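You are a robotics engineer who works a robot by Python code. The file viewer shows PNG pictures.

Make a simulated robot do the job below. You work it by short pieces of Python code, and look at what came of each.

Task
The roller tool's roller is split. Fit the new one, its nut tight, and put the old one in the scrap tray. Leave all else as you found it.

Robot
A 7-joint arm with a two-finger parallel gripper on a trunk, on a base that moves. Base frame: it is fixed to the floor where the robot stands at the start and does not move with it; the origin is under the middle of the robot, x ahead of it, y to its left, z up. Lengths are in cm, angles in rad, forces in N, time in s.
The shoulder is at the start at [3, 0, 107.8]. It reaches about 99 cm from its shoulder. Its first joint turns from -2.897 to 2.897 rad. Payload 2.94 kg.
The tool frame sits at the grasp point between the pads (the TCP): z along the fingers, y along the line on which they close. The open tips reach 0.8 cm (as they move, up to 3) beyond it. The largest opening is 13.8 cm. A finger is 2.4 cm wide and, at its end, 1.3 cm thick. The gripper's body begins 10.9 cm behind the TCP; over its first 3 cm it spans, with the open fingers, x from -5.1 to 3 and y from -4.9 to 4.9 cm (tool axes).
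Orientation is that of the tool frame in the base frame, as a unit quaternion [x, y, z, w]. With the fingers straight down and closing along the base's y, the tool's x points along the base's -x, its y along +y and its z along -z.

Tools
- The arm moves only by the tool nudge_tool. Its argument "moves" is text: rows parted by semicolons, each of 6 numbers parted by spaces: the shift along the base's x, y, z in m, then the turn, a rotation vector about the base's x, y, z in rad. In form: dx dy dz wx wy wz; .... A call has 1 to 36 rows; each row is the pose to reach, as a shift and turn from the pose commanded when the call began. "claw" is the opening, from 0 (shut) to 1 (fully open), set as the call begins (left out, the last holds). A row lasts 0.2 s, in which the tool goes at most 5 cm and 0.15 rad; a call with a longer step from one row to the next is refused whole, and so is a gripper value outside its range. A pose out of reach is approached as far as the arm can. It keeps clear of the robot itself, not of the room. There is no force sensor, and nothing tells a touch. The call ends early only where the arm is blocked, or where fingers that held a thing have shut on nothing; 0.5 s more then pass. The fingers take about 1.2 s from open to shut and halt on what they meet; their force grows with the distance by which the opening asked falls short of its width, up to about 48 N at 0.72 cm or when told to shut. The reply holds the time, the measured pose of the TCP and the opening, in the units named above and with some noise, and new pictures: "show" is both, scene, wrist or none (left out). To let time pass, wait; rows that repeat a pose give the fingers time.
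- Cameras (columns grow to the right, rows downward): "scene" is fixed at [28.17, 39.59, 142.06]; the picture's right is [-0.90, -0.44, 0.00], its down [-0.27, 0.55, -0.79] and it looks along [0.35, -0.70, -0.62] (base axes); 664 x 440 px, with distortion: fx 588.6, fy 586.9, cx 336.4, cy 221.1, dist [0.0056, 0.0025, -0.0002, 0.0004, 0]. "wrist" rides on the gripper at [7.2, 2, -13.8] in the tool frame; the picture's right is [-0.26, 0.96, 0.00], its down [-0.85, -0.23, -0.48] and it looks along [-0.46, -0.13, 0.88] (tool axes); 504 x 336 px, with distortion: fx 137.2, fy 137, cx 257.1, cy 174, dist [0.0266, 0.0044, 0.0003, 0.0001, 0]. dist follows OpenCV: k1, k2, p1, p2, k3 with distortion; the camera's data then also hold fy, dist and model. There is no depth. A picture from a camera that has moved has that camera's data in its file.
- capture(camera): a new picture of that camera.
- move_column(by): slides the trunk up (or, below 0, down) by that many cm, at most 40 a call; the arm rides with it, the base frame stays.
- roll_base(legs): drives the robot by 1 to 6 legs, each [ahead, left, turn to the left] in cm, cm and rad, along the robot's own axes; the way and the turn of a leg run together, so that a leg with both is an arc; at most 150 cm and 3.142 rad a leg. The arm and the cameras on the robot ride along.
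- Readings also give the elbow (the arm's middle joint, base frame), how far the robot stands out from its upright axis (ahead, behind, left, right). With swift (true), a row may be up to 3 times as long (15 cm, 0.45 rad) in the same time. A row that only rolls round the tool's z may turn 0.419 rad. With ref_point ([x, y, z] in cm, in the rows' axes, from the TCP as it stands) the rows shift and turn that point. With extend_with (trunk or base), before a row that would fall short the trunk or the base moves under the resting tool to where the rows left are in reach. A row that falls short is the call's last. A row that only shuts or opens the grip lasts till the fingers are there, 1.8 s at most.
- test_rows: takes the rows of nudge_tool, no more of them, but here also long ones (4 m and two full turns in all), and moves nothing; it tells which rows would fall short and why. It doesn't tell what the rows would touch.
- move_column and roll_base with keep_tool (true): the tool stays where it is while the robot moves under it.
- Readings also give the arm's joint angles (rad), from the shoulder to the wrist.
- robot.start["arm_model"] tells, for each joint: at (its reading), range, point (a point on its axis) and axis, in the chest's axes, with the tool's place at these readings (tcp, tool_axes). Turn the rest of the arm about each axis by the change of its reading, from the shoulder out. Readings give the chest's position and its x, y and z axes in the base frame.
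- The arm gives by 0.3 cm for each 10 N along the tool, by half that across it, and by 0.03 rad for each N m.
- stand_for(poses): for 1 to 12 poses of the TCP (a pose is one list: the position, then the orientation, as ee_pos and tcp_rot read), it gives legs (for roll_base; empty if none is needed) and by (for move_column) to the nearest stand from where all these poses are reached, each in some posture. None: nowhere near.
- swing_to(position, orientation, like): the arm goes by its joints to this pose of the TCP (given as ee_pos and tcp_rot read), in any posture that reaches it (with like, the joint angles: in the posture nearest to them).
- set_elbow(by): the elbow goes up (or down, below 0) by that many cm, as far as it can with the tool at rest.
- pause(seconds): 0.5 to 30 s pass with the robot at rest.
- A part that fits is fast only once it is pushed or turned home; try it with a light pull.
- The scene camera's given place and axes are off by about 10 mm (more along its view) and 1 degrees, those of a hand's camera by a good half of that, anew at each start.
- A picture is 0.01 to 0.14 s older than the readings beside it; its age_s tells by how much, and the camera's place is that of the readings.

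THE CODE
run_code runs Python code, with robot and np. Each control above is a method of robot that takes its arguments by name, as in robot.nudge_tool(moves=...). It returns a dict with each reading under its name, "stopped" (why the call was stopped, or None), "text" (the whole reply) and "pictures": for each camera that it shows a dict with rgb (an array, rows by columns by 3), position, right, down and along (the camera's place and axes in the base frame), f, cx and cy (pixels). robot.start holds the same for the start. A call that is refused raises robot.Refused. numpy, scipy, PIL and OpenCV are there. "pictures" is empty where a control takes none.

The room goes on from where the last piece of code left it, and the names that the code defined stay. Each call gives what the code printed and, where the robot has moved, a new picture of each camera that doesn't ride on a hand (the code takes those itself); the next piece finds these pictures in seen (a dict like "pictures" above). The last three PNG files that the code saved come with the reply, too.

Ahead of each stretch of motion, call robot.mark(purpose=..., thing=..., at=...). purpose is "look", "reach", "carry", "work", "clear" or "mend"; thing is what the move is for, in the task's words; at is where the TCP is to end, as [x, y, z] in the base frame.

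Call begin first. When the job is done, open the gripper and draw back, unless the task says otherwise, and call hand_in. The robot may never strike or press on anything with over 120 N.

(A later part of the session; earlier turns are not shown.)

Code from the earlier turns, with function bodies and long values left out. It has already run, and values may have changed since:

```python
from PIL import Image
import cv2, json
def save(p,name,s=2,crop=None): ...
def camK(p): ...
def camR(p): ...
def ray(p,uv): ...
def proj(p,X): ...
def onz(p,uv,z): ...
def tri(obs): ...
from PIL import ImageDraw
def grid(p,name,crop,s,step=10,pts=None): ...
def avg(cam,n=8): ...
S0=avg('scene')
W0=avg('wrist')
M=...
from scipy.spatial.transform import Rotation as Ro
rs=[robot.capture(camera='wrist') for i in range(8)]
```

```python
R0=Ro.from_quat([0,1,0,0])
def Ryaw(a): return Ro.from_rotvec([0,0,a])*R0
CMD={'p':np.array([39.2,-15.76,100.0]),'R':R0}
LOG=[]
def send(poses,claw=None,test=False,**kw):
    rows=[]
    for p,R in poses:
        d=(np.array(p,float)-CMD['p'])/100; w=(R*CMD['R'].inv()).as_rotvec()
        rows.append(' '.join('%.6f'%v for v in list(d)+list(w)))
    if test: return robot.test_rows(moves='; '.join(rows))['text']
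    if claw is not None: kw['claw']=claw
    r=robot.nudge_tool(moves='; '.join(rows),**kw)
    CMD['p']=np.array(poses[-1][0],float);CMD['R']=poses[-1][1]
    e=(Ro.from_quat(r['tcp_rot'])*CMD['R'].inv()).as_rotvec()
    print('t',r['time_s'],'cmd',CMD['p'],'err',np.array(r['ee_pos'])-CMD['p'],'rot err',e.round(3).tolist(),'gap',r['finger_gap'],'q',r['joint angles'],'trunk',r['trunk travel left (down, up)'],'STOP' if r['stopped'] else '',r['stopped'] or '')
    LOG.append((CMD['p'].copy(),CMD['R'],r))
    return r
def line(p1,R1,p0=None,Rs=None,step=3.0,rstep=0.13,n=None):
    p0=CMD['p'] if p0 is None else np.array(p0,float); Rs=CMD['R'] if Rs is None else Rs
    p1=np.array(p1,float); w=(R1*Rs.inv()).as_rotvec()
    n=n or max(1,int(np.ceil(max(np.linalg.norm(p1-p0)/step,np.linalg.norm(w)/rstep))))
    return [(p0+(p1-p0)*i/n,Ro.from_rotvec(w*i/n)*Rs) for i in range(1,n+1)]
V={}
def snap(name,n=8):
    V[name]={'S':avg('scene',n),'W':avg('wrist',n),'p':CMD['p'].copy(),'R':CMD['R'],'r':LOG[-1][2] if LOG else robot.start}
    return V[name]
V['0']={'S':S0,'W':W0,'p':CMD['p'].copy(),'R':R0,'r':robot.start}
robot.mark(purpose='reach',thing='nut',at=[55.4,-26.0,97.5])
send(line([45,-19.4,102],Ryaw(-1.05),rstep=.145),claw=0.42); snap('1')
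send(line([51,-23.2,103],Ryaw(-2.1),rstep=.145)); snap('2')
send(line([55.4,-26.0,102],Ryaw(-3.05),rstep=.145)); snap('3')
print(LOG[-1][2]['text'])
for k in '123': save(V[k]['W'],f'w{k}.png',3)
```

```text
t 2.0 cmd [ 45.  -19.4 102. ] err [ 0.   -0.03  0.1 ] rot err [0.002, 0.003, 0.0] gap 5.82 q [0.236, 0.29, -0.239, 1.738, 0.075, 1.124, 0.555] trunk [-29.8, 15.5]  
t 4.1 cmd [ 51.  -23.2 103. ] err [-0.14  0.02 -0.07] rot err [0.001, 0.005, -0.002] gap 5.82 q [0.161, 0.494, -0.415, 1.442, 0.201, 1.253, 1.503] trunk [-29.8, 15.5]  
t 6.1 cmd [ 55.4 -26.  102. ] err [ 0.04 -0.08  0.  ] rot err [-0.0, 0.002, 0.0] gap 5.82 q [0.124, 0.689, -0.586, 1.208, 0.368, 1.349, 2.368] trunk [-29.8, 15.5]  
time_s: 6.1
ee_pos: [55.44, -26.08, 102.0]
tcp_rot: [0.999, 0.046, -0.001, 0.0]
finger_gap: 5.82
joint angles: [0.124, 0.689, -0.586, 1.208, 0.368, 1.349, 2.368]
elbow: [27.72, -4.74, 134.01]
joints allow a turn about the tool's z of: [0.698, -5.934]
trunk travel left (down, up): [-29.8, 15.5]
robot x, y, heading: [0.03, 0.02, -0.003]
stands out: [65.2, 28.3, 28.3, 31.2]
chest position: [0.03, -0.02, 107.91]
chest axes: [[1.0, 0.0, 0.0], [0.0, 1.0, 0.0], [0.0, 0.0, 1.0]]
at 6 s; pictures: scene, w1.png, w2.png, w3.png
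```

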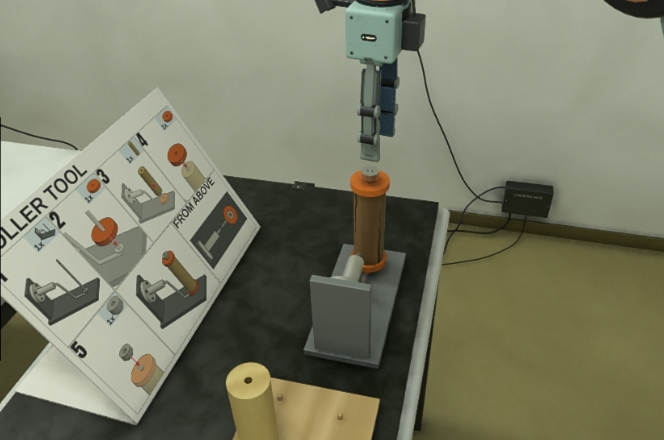

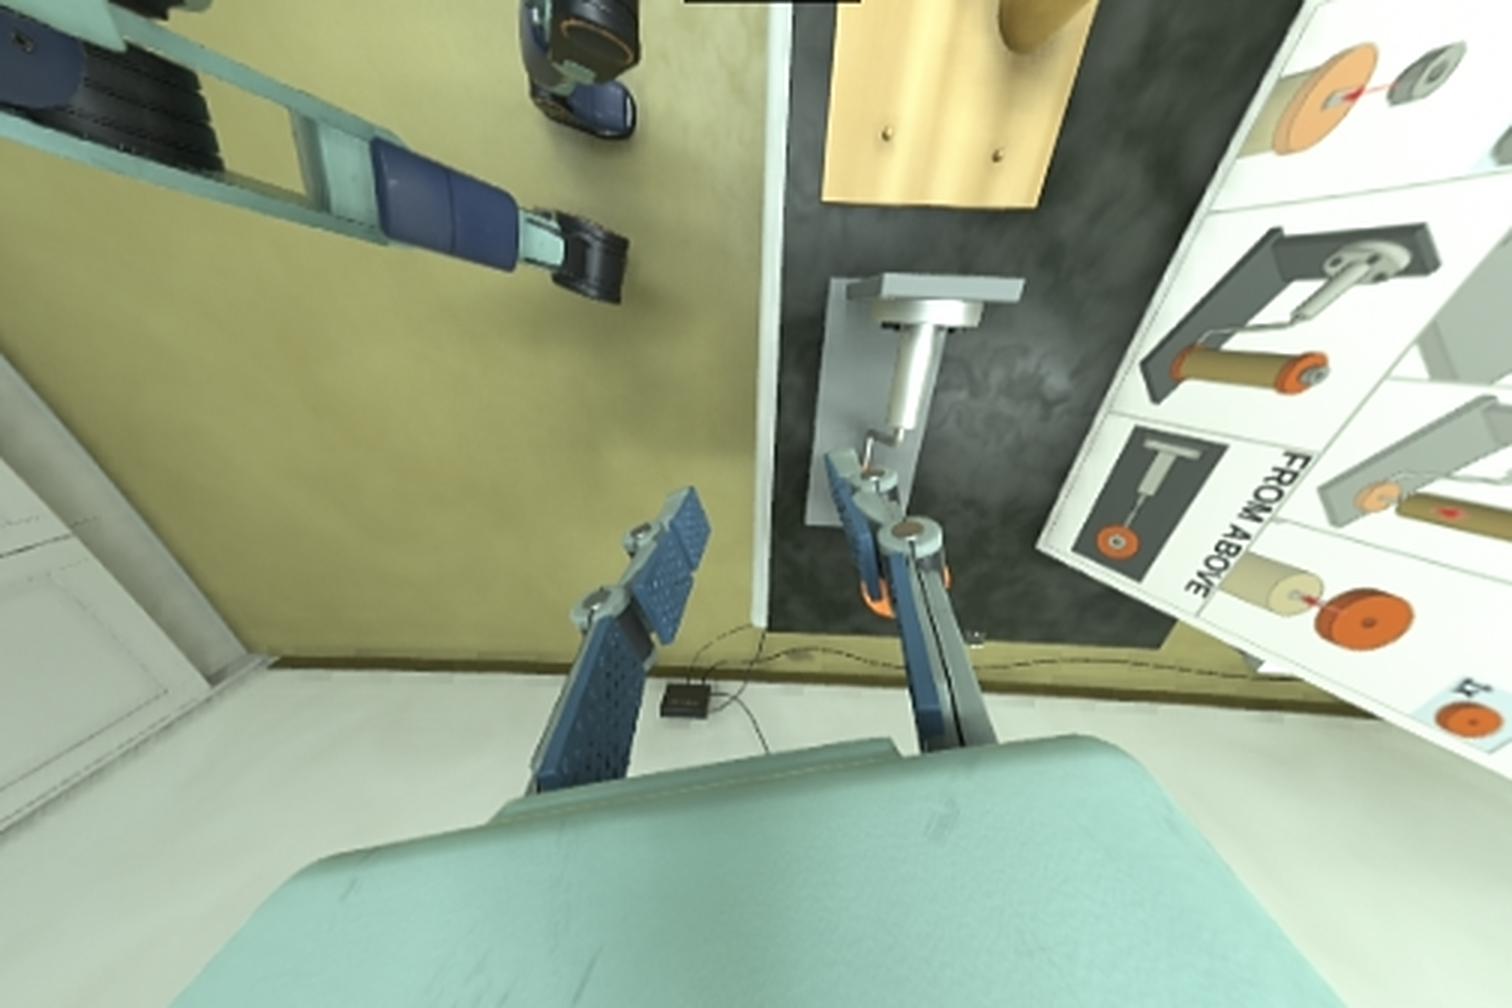

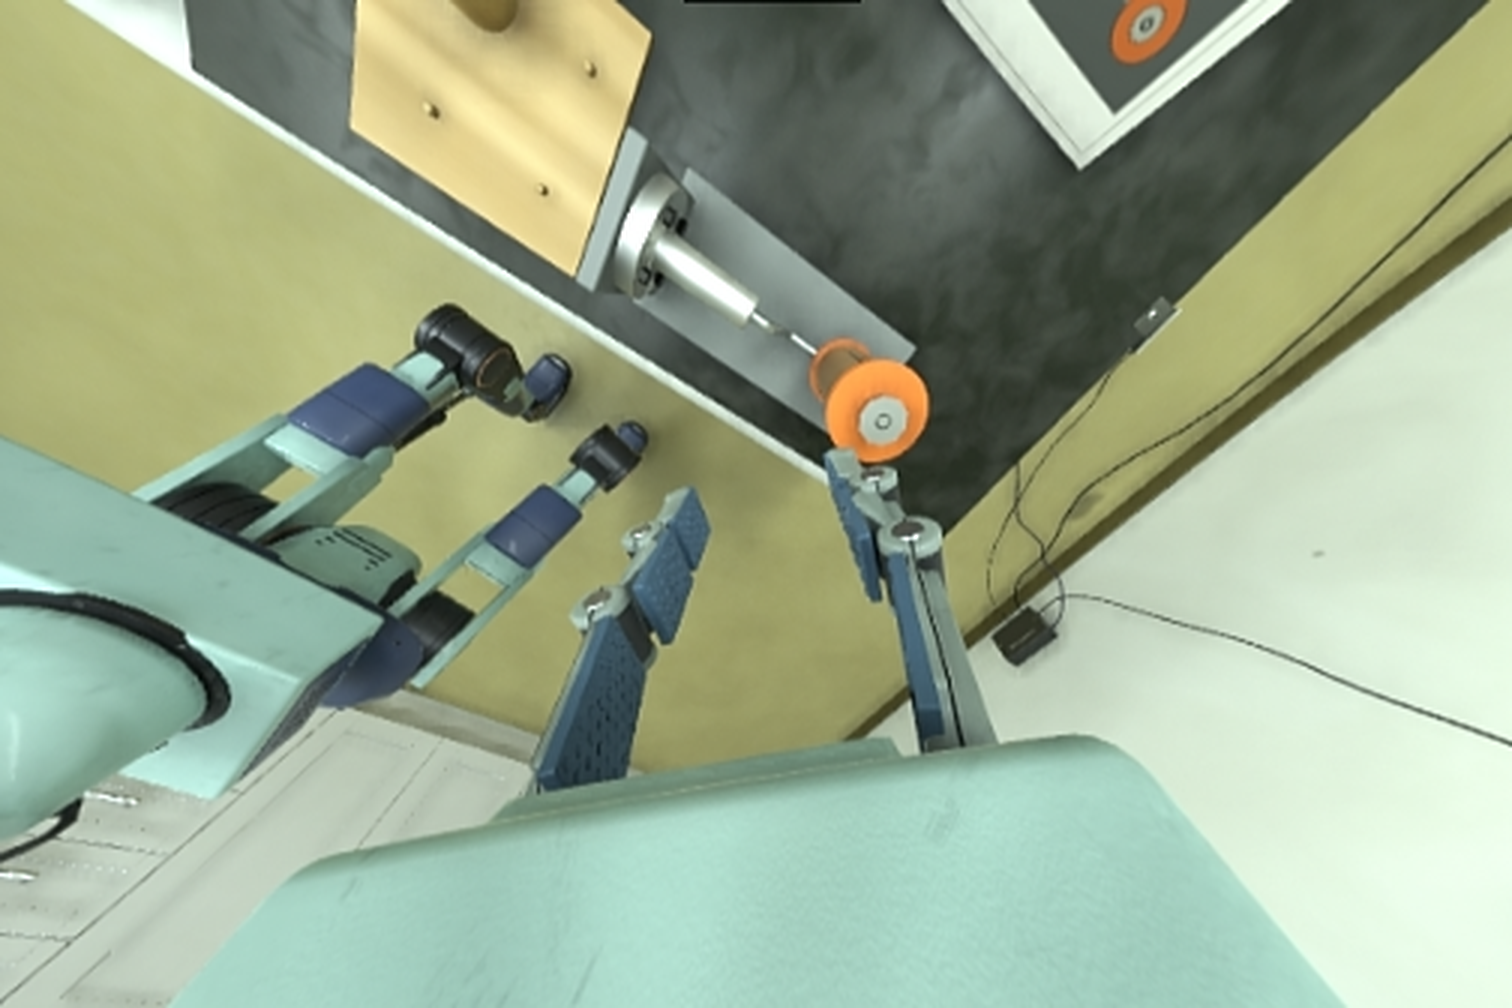

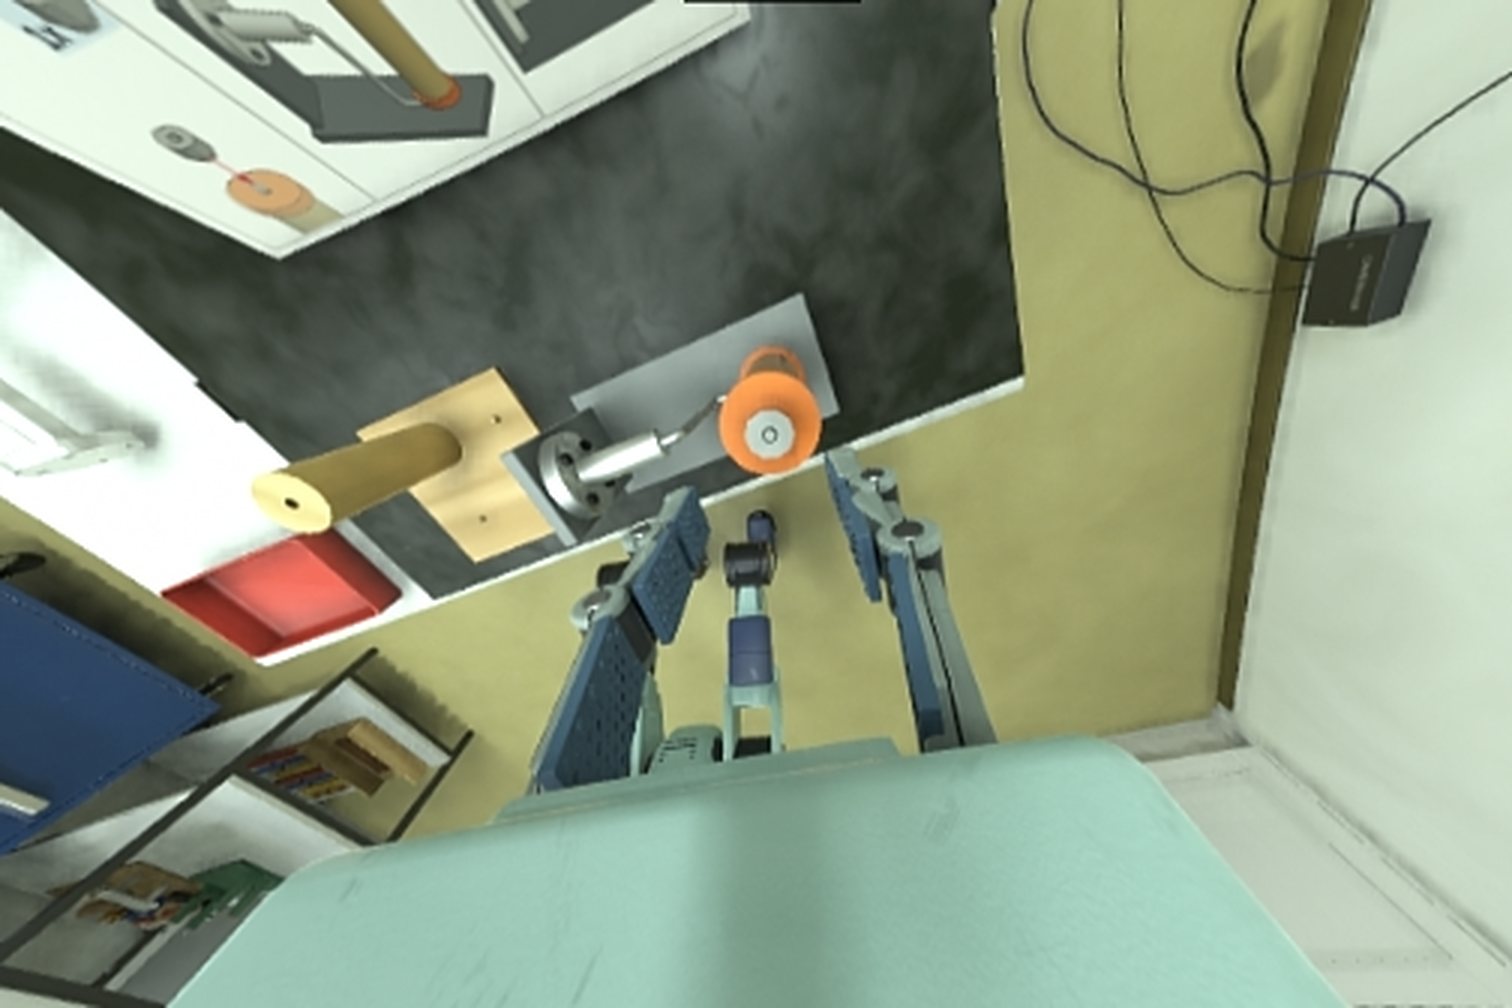

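```python
def c3(x,y): return ((x+.5)/3-.5,(y+.5)/3-.5)
OBS={
'S':{'nut':(369.6,170.3),'base_nr':(405.5,252.6),'base_nl':(378.3,363.7),'base_fr':(342.9,243.2),'base_fl':(303,349.3),'p_ni':(370.5,284.2),'p_no':(369,290.3),'p_fo':(309,280),'p_fi':(311.3,274.3),'board_nr':(379.5,398.3),'pegA':(339.6,416),'pegB':(279.5,397),'new':(247.8,379.8),'sheet_r':(260.3,227),'sheet_l':(136.5,424.5),'fa':(230,214.3),'spot':(371.5,120),'mat_nr':(438,202),'cap4':(175.6,152.6)},
'0':{'nut':(229.5,241),'base_nr':(219.2,183.7),'base_nl':(286,153),'p_ni':(293.3,183.7),'p_no':(298.3,182),'p_fo':(309.2,207.3),'p_fi':(304.5,209.2),'board_nr':(300.5,141.2),'board_nl':(365.5,110.5),'board_fl':(372.5,165),'board_fr':(317.5,185.5),'pegC':(347.8,135.8),'sheet_r':(251.5,232.8),'fa':(264.6,247),'mat_nl':(408,75)},
'1':{k:c3(*v) for k,v in {'pegA':(887,133),'pegB':(997,155),'board_nr':(822,201),'board_fr':(1037,208),'base_nl':(832,278),'base_nr':(806,524),'p_fo':(1025,279),'p_fi':(1021,302),'p_no':(884,273),'sheet_r':(1036,546),'fa':(1117,542),'mat_nr':(768,631),'cap4':(1369,622)}.items()},
'2':{k:c3(*v) for k,v in {'pegA':(543,189),'pegB':(590,68),'pegC':(431,109),'board_nr':(575,276),'board_fr':(651,36),'board_nl':(350,128),'base_fl':(689,168),'base_fr':(916,353),'sheet_r':(1081,169),'fa':(1146,22),'nut':(883,421),'spot':(1318,553),'p_fo':(630,126),'p_fi':(647,139),'p_ni':(593,291),'mat_nl':(192,68)}.items()},
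'3':{k:c3(*v) for k,v in {'pegB':(496,419),'pegC':(483,518),'board_fr':(496,367),'board_nl':(476,562),'board_fl':(357,433),'base_fl':(571,397),'base_fr':(802,293),'base_nr':(840,411),'nut':(770,434),'new':(291,502),'mat_nr':(1024,376),'sheet_l':(279,259),'p_fo':(501,456),'mat_nl':(434,599)}.items()}}
def pic(k): return S0 if k=='S' else V[k]['W']
def patches(p,pts,name,h=9,s=12,extra=None,cols=6):
    n=len(pts);w=(2*h+1)*s;rows=(n+cols-1)//cols
    out=Image.new('RGB',(cols*(w+4),rows*(w+4)))
    for i,(k,(u,v)) in enumerate(pts.items()):
        Mx=np.array([[1/s,0,u-(w-1)/2/s],[0,1/s,v-(w-1)/2/s]])
        a=cv2.warpAffine(p['rgb'],Mx,(w,w),flags=cv2.INTER_CUBIC|cv2.WARP_INVERSE_MAP)
        im=Image.fromarray(a);d=ImageDraw.Draw(im);c=(w-1)/2
        d.ellipse([c-2,c-2,c+2,c+2],fill=(255,0,0)); d.text((2,2),k,fill=(255,0,255))
        if extra and k in extra:
            X=c+(extra[k][0]-u)*s;Y=c+(extra[k][1]-v)*s; d.ellipse([X-2,Y-2,X+2,Y+2],fill=(0,255,255))
        out.paste(im,((i%cols)*(w+4),(i//cols)*(w+4)))
    out.save(name)
for k in '123': patches(pic(k),OBS[k],f'p{k}.png')
for k in '0123':
    W=V[k]['W'];Rt=V[k]['R'].as_matrix()
    print(k,Rt.T@(W['position']-V[k]['p']),(camR(W)@Rt).round(4).tolist())
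```

```text
0 [  7.19   1.97 -13.67] [[-0.2616, 0.9651, -0.0005], [-0.8491, -0.2303, -0.4753], [-0.4589, -0.124, 0.8798]]
1 [  7.07   1.96 -13.74] [[-0.2634, 0.9647, 0.0002], [-0.8492, -0.2319, -0.4744], [-0.4576, -0.1252, 0.8804]]
2 [  7.18   2.05 -13.59] [[-0.2619, 0.965, 0.0053], [-0.848, -0.2276, -0.4787], [-0.4608, -0.1299, 0.8779]]
3 [  7.27   2.1  -13.52] [[-0.2639, 0.9645, 0.0008], [-0.8474, -0.2314, -0.4779], [-0.4607, -0.1268, 0.8785]]
at 6 s; pictures: p1.png, p2.png, p3.png
```

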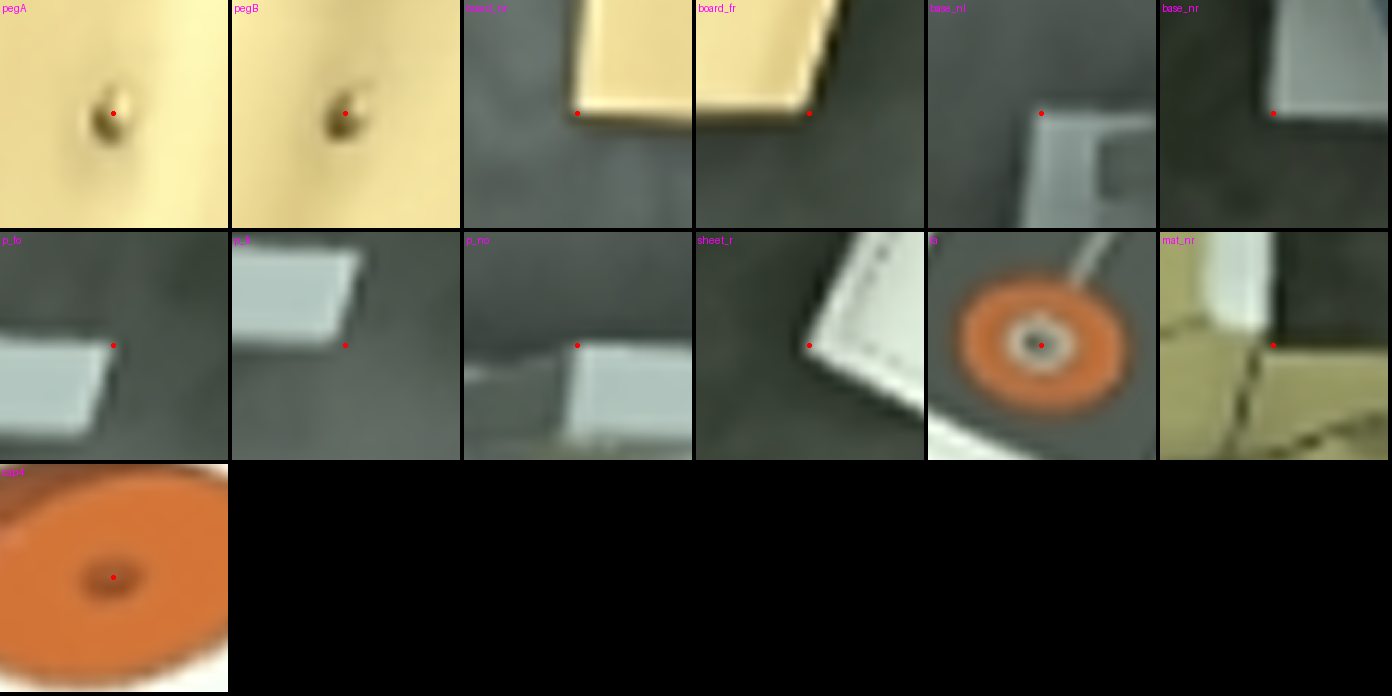

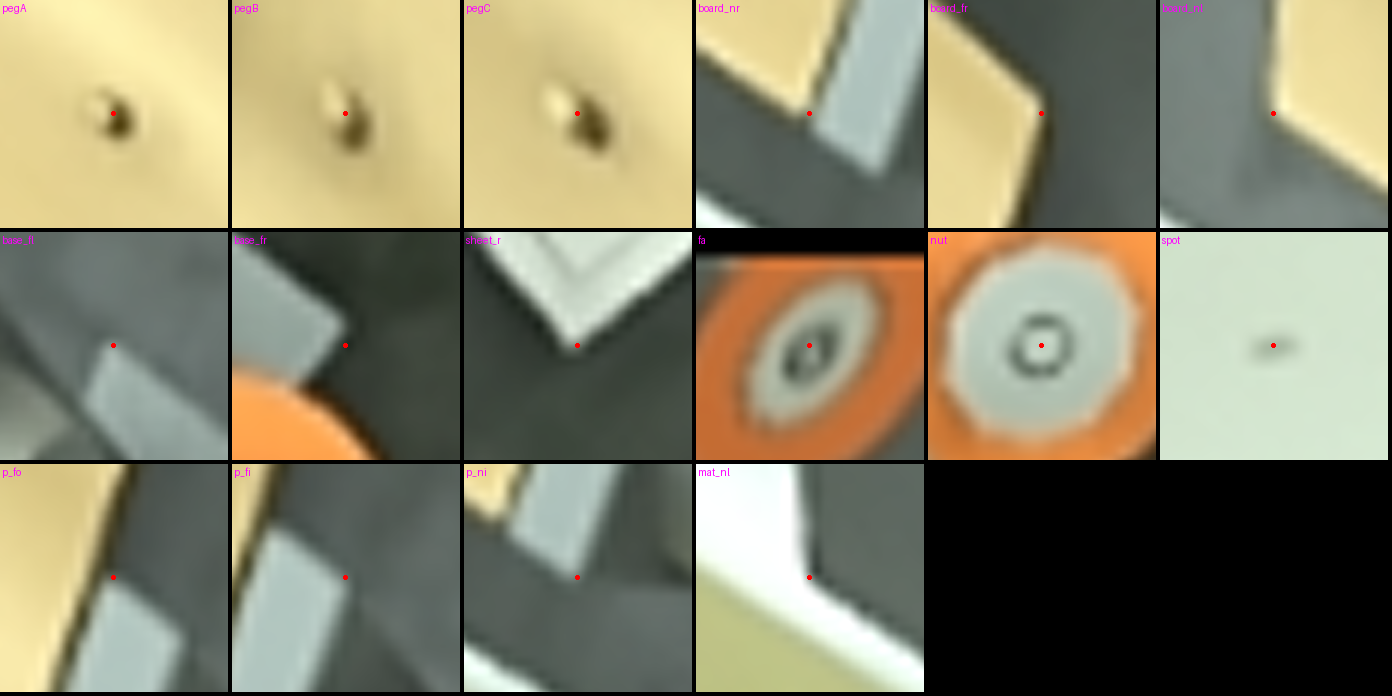

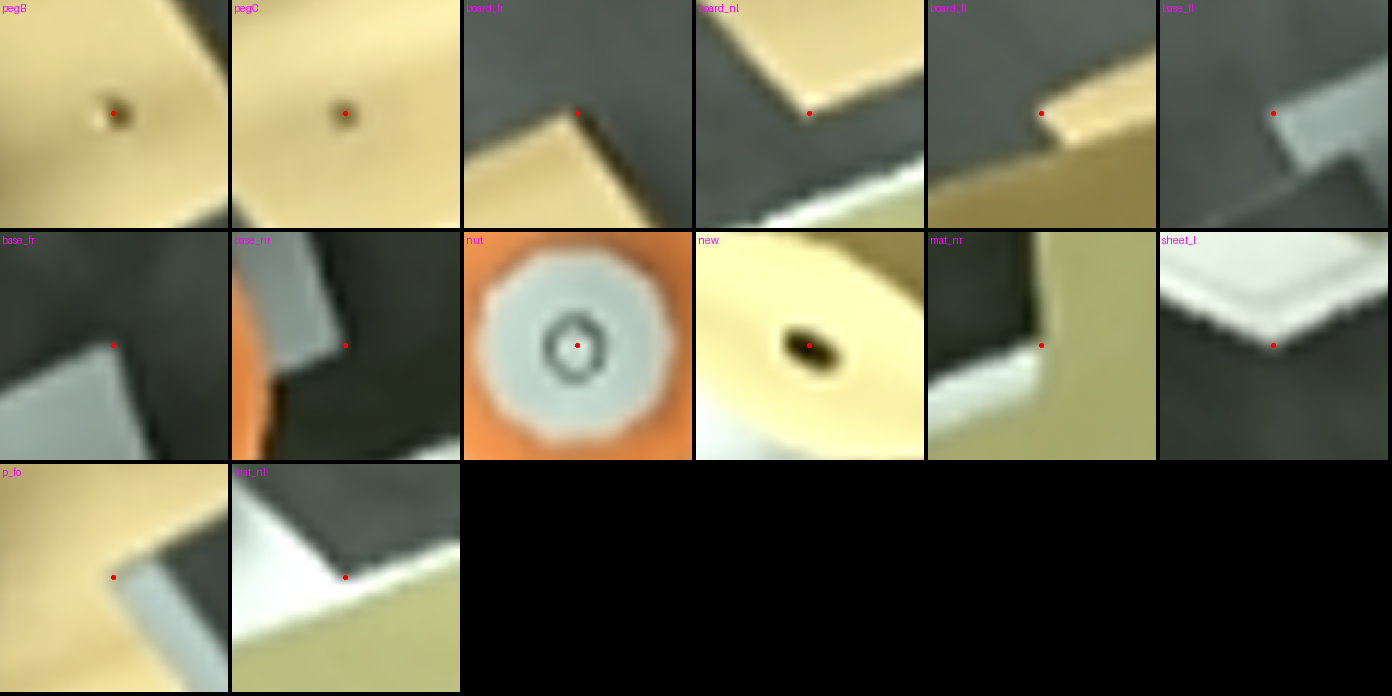

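```python
def adj(v,k,dx,dy): u,w=OBS[v][k]; OBS[v][k]=(u+dx/12,w+dy/12)
for k,d in {'pegA':(-2,3),'pegB':(0,2),'board_nr':(-4,1),'board_fr':(-1,-1),'base_nl':(-5,-2),'base_nr':(-3,3),'p_fo':(1,-2),'p_fi':(-7,0),'p_no':(-2,-2),'sheet_r':(-4,3),'fa':(0,-2),'mat_nr':(-3,3)}.items(): adj('1',k,*d)
for k,d in {'pegA':(-3,2),'pegB':(0,2),'pegC':(0,4),'board_nr':(-7,7),'board_fr':(2,-11),'board_nl':(2,2),'base_fl':(-3,-5),'base_fr':(3,-21),'sheet_r':(-6,8),'fa':(2,8),'nut':(0,1),'p_fo':(-3,-3),'p_fi':(5,7),'p_ni':(0,3),'mat_nl':(0,4)}.items(): adj('2',k,*d)
for k,d in {'pegB':(-3,3),'pegC':(-6,3),'board_fr':(-6,-4),'board_nl':(-3,6),'board_fl':(-5,-2),'base_fl':(-3,3),'base_fr':(1,-3),'base_nr':(-2,2),'nut':(-2,2),'new':(1,6),'mat_nr':(0,-2),'sheet_l':(0,3),'p_fo':(-4,0),'mat_nl':(0,3)}.items(): adj('3',k,*d)
from scipy.optimize import least_squares
def corr(p,x,local=True):
    # x: 3 translation (cam axes), 3 rotation (cam axes)
    q=dict(p);Rm=camR(p);U,_,Vt=np.linalg.svd(Rm);Rm=U@Vt
    q['position']=np.array(p['position'])+Rm.T@x[:3]
    Rn=Ro.from_rotvec(x[3:6]).as_matrix().T@Rm
    q['right'],q['down'],q['along']=Rn
    return q
def BA(OBS,extra=None,nextra=0,x0extra=None,verbose=True):
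    names=sorted({k for v in OBS.values() for k in v}); names=[n for n in names if sum(n in v for v in OBS.values())>1]
    views=[v for v in OBS if v!='S']
    X0=np.array([tri([(pic(v),OBS[v][n]) for v in OBS if n in OBS[v]])[0] for n in names])
    nv=len(views)
    def unpack(x):
        cams={'S':corr(S0,x[:6])}
        for i,v in enumerate(views): cams[v]=corr(pic(v),x[6:12]+x[12+6*i:18+6*i])
        P=dict(zip(names,x[12+6*nv:12+6*nv+3*len(names)].reshape(-1,3)))
        return cams,P,x[12+6*nv+3*len(names):]
    def res(x):
        cams,P,ex=unpack(x);r=[x[:3]/np.array([.8,.8,1.2]),x[3:6]/.014,x[6:9]/.5,x[9:12]/.009]
        for i in range(nv): r+=[x[12+6*i:15+6*i]/.05,x[15+6*i:18+6*i]/.002]
        for v in OBS:
            ks=[k for k in OBS[v] if k in P]
            r.append(((proj(cams[v],[P[k] for k in ks])-np.array([OBS[v][k] for k in ks]))/np.array([SIG.get(k,.35) for k in ks])[:,None]).ravel())
        for g in (['base_nr','base_nl','base_fr','base_fl'],['board_nr','board_nl','board_fr','board_fl'],['p_ni','p_no','p_fo','p_fi'],['pegA','pegB','pegC'],['sheet_l','sheet_r'],['mat_nl','mat_nr']):
            z=np.array([P[k][2] for k in g]); r.append((z-z.mean())/.03)
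        if extra: r.append(extra(x,cams,P,ex))
        return np.concatenate(r)
    x0=np.concatenate([np.zeros(12+6*nv),X0.ravel(),x0extra if x0extra is not None else []])
    s=least_squares(res,x0,loss='soft_l1',f_scale=2,x_scale='jac')
    cams,P,ex=unpack(s.x); sd=np.sqrt(np.diag(np.linalg.pinv(s.jac.T@s.jac)))
    if verbose:
        print('cost',s.cost,len(s.fun)-len(s.x));print('scene',s.x[:6].round(4).tolist(),sd[:6].round(3).tolist());print('wrist',s.x[6:12].round(4).tolist(),sd[6:12].round(3).tolist())
        for i,n in enumerate(names): print(n,P[n],sd[12+6*nv+3*i:15+6*nv+3*i],{v:round(float(np.linalg.norm(proj(cams[v],P[n])[0]-OBS[v][n])),1) for v in OBS if n in OBS[v]})
        print('extra',ex,sd[len(sd)-len(ex):])
    return s.x,cams,P,ex
SIG={'nut':.15,'new':.2,'pegA':.5,'pegB':.5,'pegC':.5,'spot':.5}
xB,CAM,P,_=BA(OBS)
for k in 'S0': patches(pic(k),OBS[k],f'p{k}.png',extra={n:proj(CAM[k],P[n])[0] for n in P})
```

```text
cost 16.132967912724546 101
scene [-0.2934, 0.0567, -0.068, -0.01, -0.0113, 0.0175] [0.406, 0.411, 0.653, 0.002, 0.005, 0.004]
wrist [0.4794, -0.1224, -0.0835, 0.0083, -0.0075, -0.0064] [0.099, 0.241, 0.394, 0.002, 0.003, 0.005]
base_fl [58.25 -6.64 74.2 ] [0.16 0.18 0.59] {'S': 0.2, '2': 0.2, '3': 0.2}
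base_fr [ 63.23 -30.2   74.21] [0.17 0.14 0.59] {'S': 0.0, '2': 0.1, '3': 0.0}
base_nl [47.43 -8.89 74.21] [0.11 0.15 0.59] {'S': 0.2, '0': 0.2, '1': 0.4}
base_nr [ 52.42 -32.49  74.21] [0.1  0.12 0.59] {'S': 0.1, '0': 0.1, '1': 0.2, '3': 0.3}
board_fl [58.31 16.2  73.7 ] [0.27 0.38 0.59] {'0': 0.3, '3': 0.2}
board_fr [61.98 -0.41 73.7 ] [0.21 0.24 0.59] {'0': 0.2, '1': 0.2, '2': 0.3, '3': 0.4}
board_nl [41.53 12.63 73.7 ] [0.23 0.34 0.59] {'0': 0.3, '2': 0.3, '3': 0.2}
board_nr [45.17 -4.09 73.7 ] [0.13 0.18 0.59] {'S': 0.0, '0': 0.3, '1': 0.1, '2': 0.3}
cap4 [ 88.88 -21.32  91.38] [0.41 0.28 0.52] {'S': 0.0, '1': 0.0}
fa [ 82.11 -24.01  78.91] [0.33 0.23 0.58] {'S': 0.1, '0': 0.2, '1': 0.1, '2': 0.0}
mat_nl [36.56 21.52 72.83] [0.29 0.45 0.62] {'0': 0.2, '2': 0.1, '3': 0.3}
mat_nr [ 52.48 -50.44  72.84] [0.18 0.28 0.62] {'S': 0.1, '1': 0.1, '3': 0.1}
new [55.75  9.05 87.84] [0.22 0.29 0.51] {'S': 0.1, '3': 0.1}
nut [ 56.79 -26.48  93.7 ] [0.1  0.08 0.49] {'S': 0.0, '0': 0.0, '2': 0.0, '3': 0.0}
p_fi [57.14 -8.44 88.16] [0.14 0.16 0.51] {'S': 0.1, '0': 0.3, '1': 0.1, '2': 0.2}
p_fo [56.88 -7.38 88.15] [0.14 0.16 0.51] {'S': 0.1, '0': 0.2, '1': 0.3, '2': 0.2, '3': 0.5}
p_ni [ 49.33 -10.04  88.16] [0.1  0.13 0.51] {'S': 0.1, '0': 0.1, '2': 0.1}
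p_no [49.07 -8.96 88.16] [0.11 0.14 0.51] {'S': 0.0, '0': 0.3, '1': 0.2}
pegA [48.75  0.79 73.93] [0.16 0.23 0.59] {'S': 0.1, '1': 0.3, '2': 0.2}
pegB [57.35  1.66 73.93] [0.19 0.24 0.59] {'S': 0.1, '1': 0.5, '2': 0.2, '3': 0.3}
pegC [47.05  8.71 73.93] [0.21 0.3  0.59] {'0': 0.4, '2': 0.2, '3': 0.2}
sheet_l [72.49 13.01 73.24] [0.33 0.37 0.6 ] {'S': 0.1, '3': 0.2}
sheet_r [ 79.65 -28.97  73.23] [0.3  0.22 0.6 ] {'S': 0.2, '0': 0.1, '1': 0.2, '2': 0.3}
spot [ 101.48 -131.62   38.62] [2.03 4.53 3.11] {'S': 0.1, '2': 0.2}
extra [] []
at 6 s; pictures: pS.png, p0.png
```

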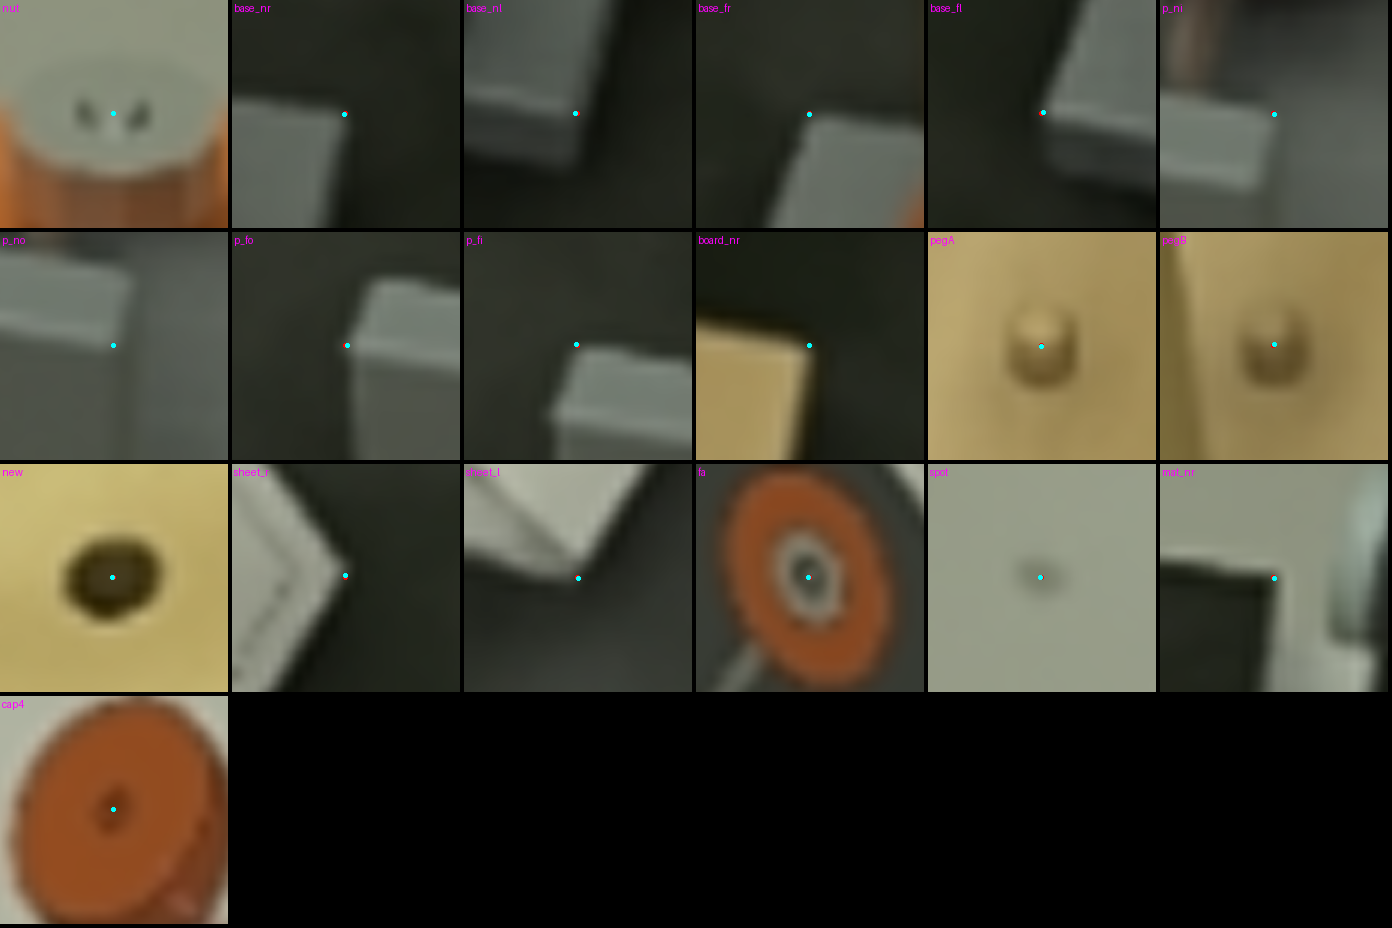

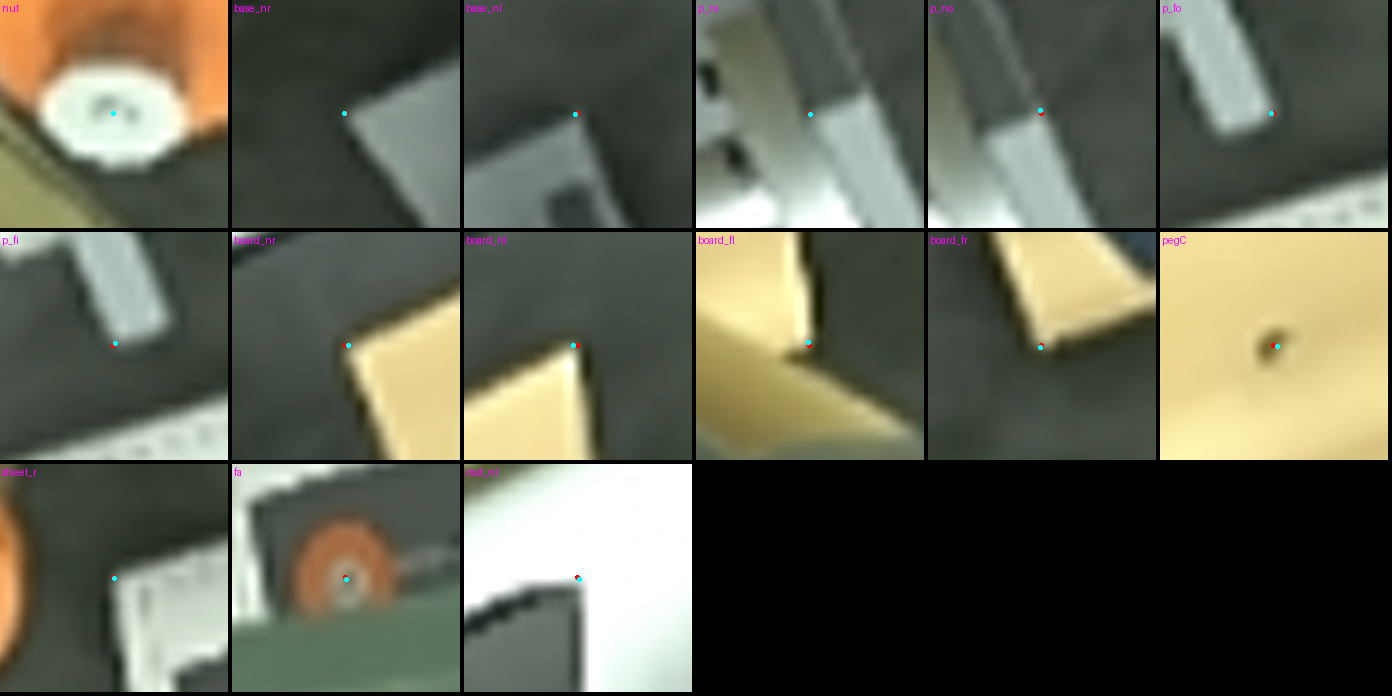

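```python
grid(V['3']['W'],'a.png',(195,135,325,225),10)
grid(V['3']['S'],'b.png',(340,85,415,200),10)
save(np.hstack([V['1']['S']['rgb'][:240,330:560],V['2']['S']['rgb'][:240,310:540]]),'c.png',3)
```

```text
at 6 s; pictures: a.png, b.png, c.png
```

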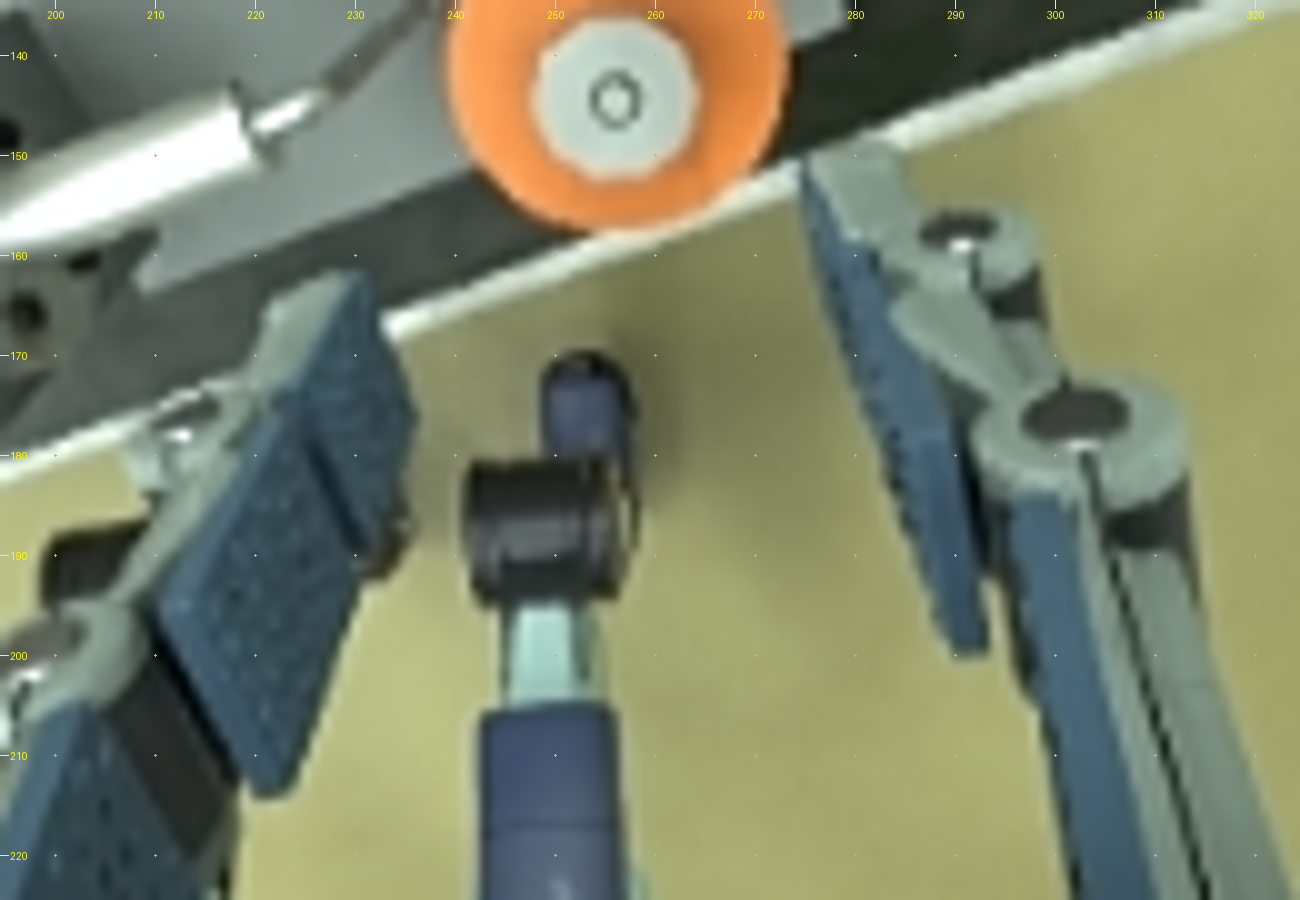

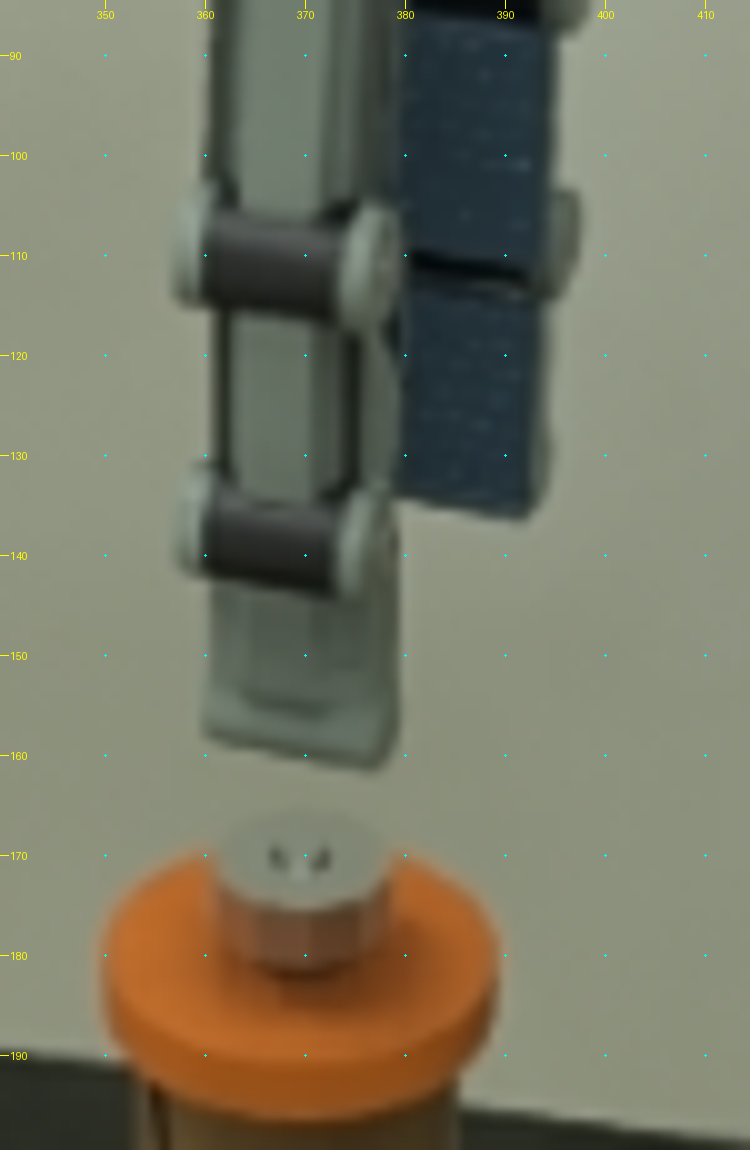

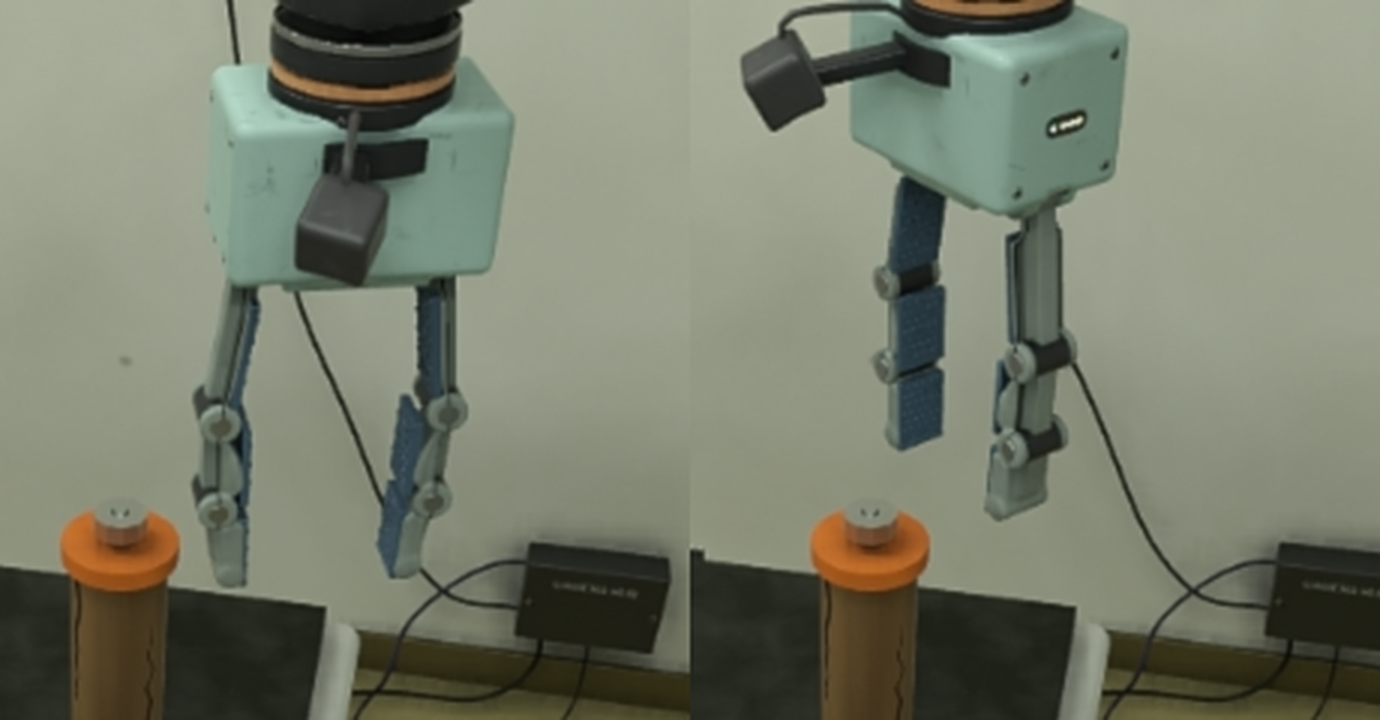

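```python
def T2W(v,q): return V[v]['p']+V[v]['R'].apply(q)
def corners(g,z): return np.array([[sx*1.2,sy*g/2,z] for sy in(1,-1) for sx in (1,-1)])
grid(V['1']['S'],'a.png',(385,115,495,205),12,pts=proj(CAM['S'],T2W('1',corners(5.82,2.7))))
grid(V['2']['S'],'b.png',(360,80,450,180),12,pts=proj(CAM['S'],T2W('2',corners(5.82,2.7))))
grid(V['1']['W'],'c.png',(185,140,320,220),10,pts=proj(CAM['1'],T2W('1',corners(5.82,2.7))))
print(proj(CAM['S'],T2W('3',corners(5.82,2.7))))
print(proj(CAM['S'],T2W('0',corners(13.8,.8))),proj(CAM['0'],T2W('0',corners(13.8,.8))))
```

```text
[[376.21 129.58]
 [392.28 132.33]
 [362.98 149.92]
 [379.79 153.  ]]
[[463.43 250.44]
 [442.2  244.34]
 [495.84 183.96]
 [476.95 179.42]] [[312.38 149.6 ]
 [313.99 168.9 ]
 [196.47 177.85]
 [205.03 193.47]]
at 6 s; pictures: a.png, b.png, c.png
```

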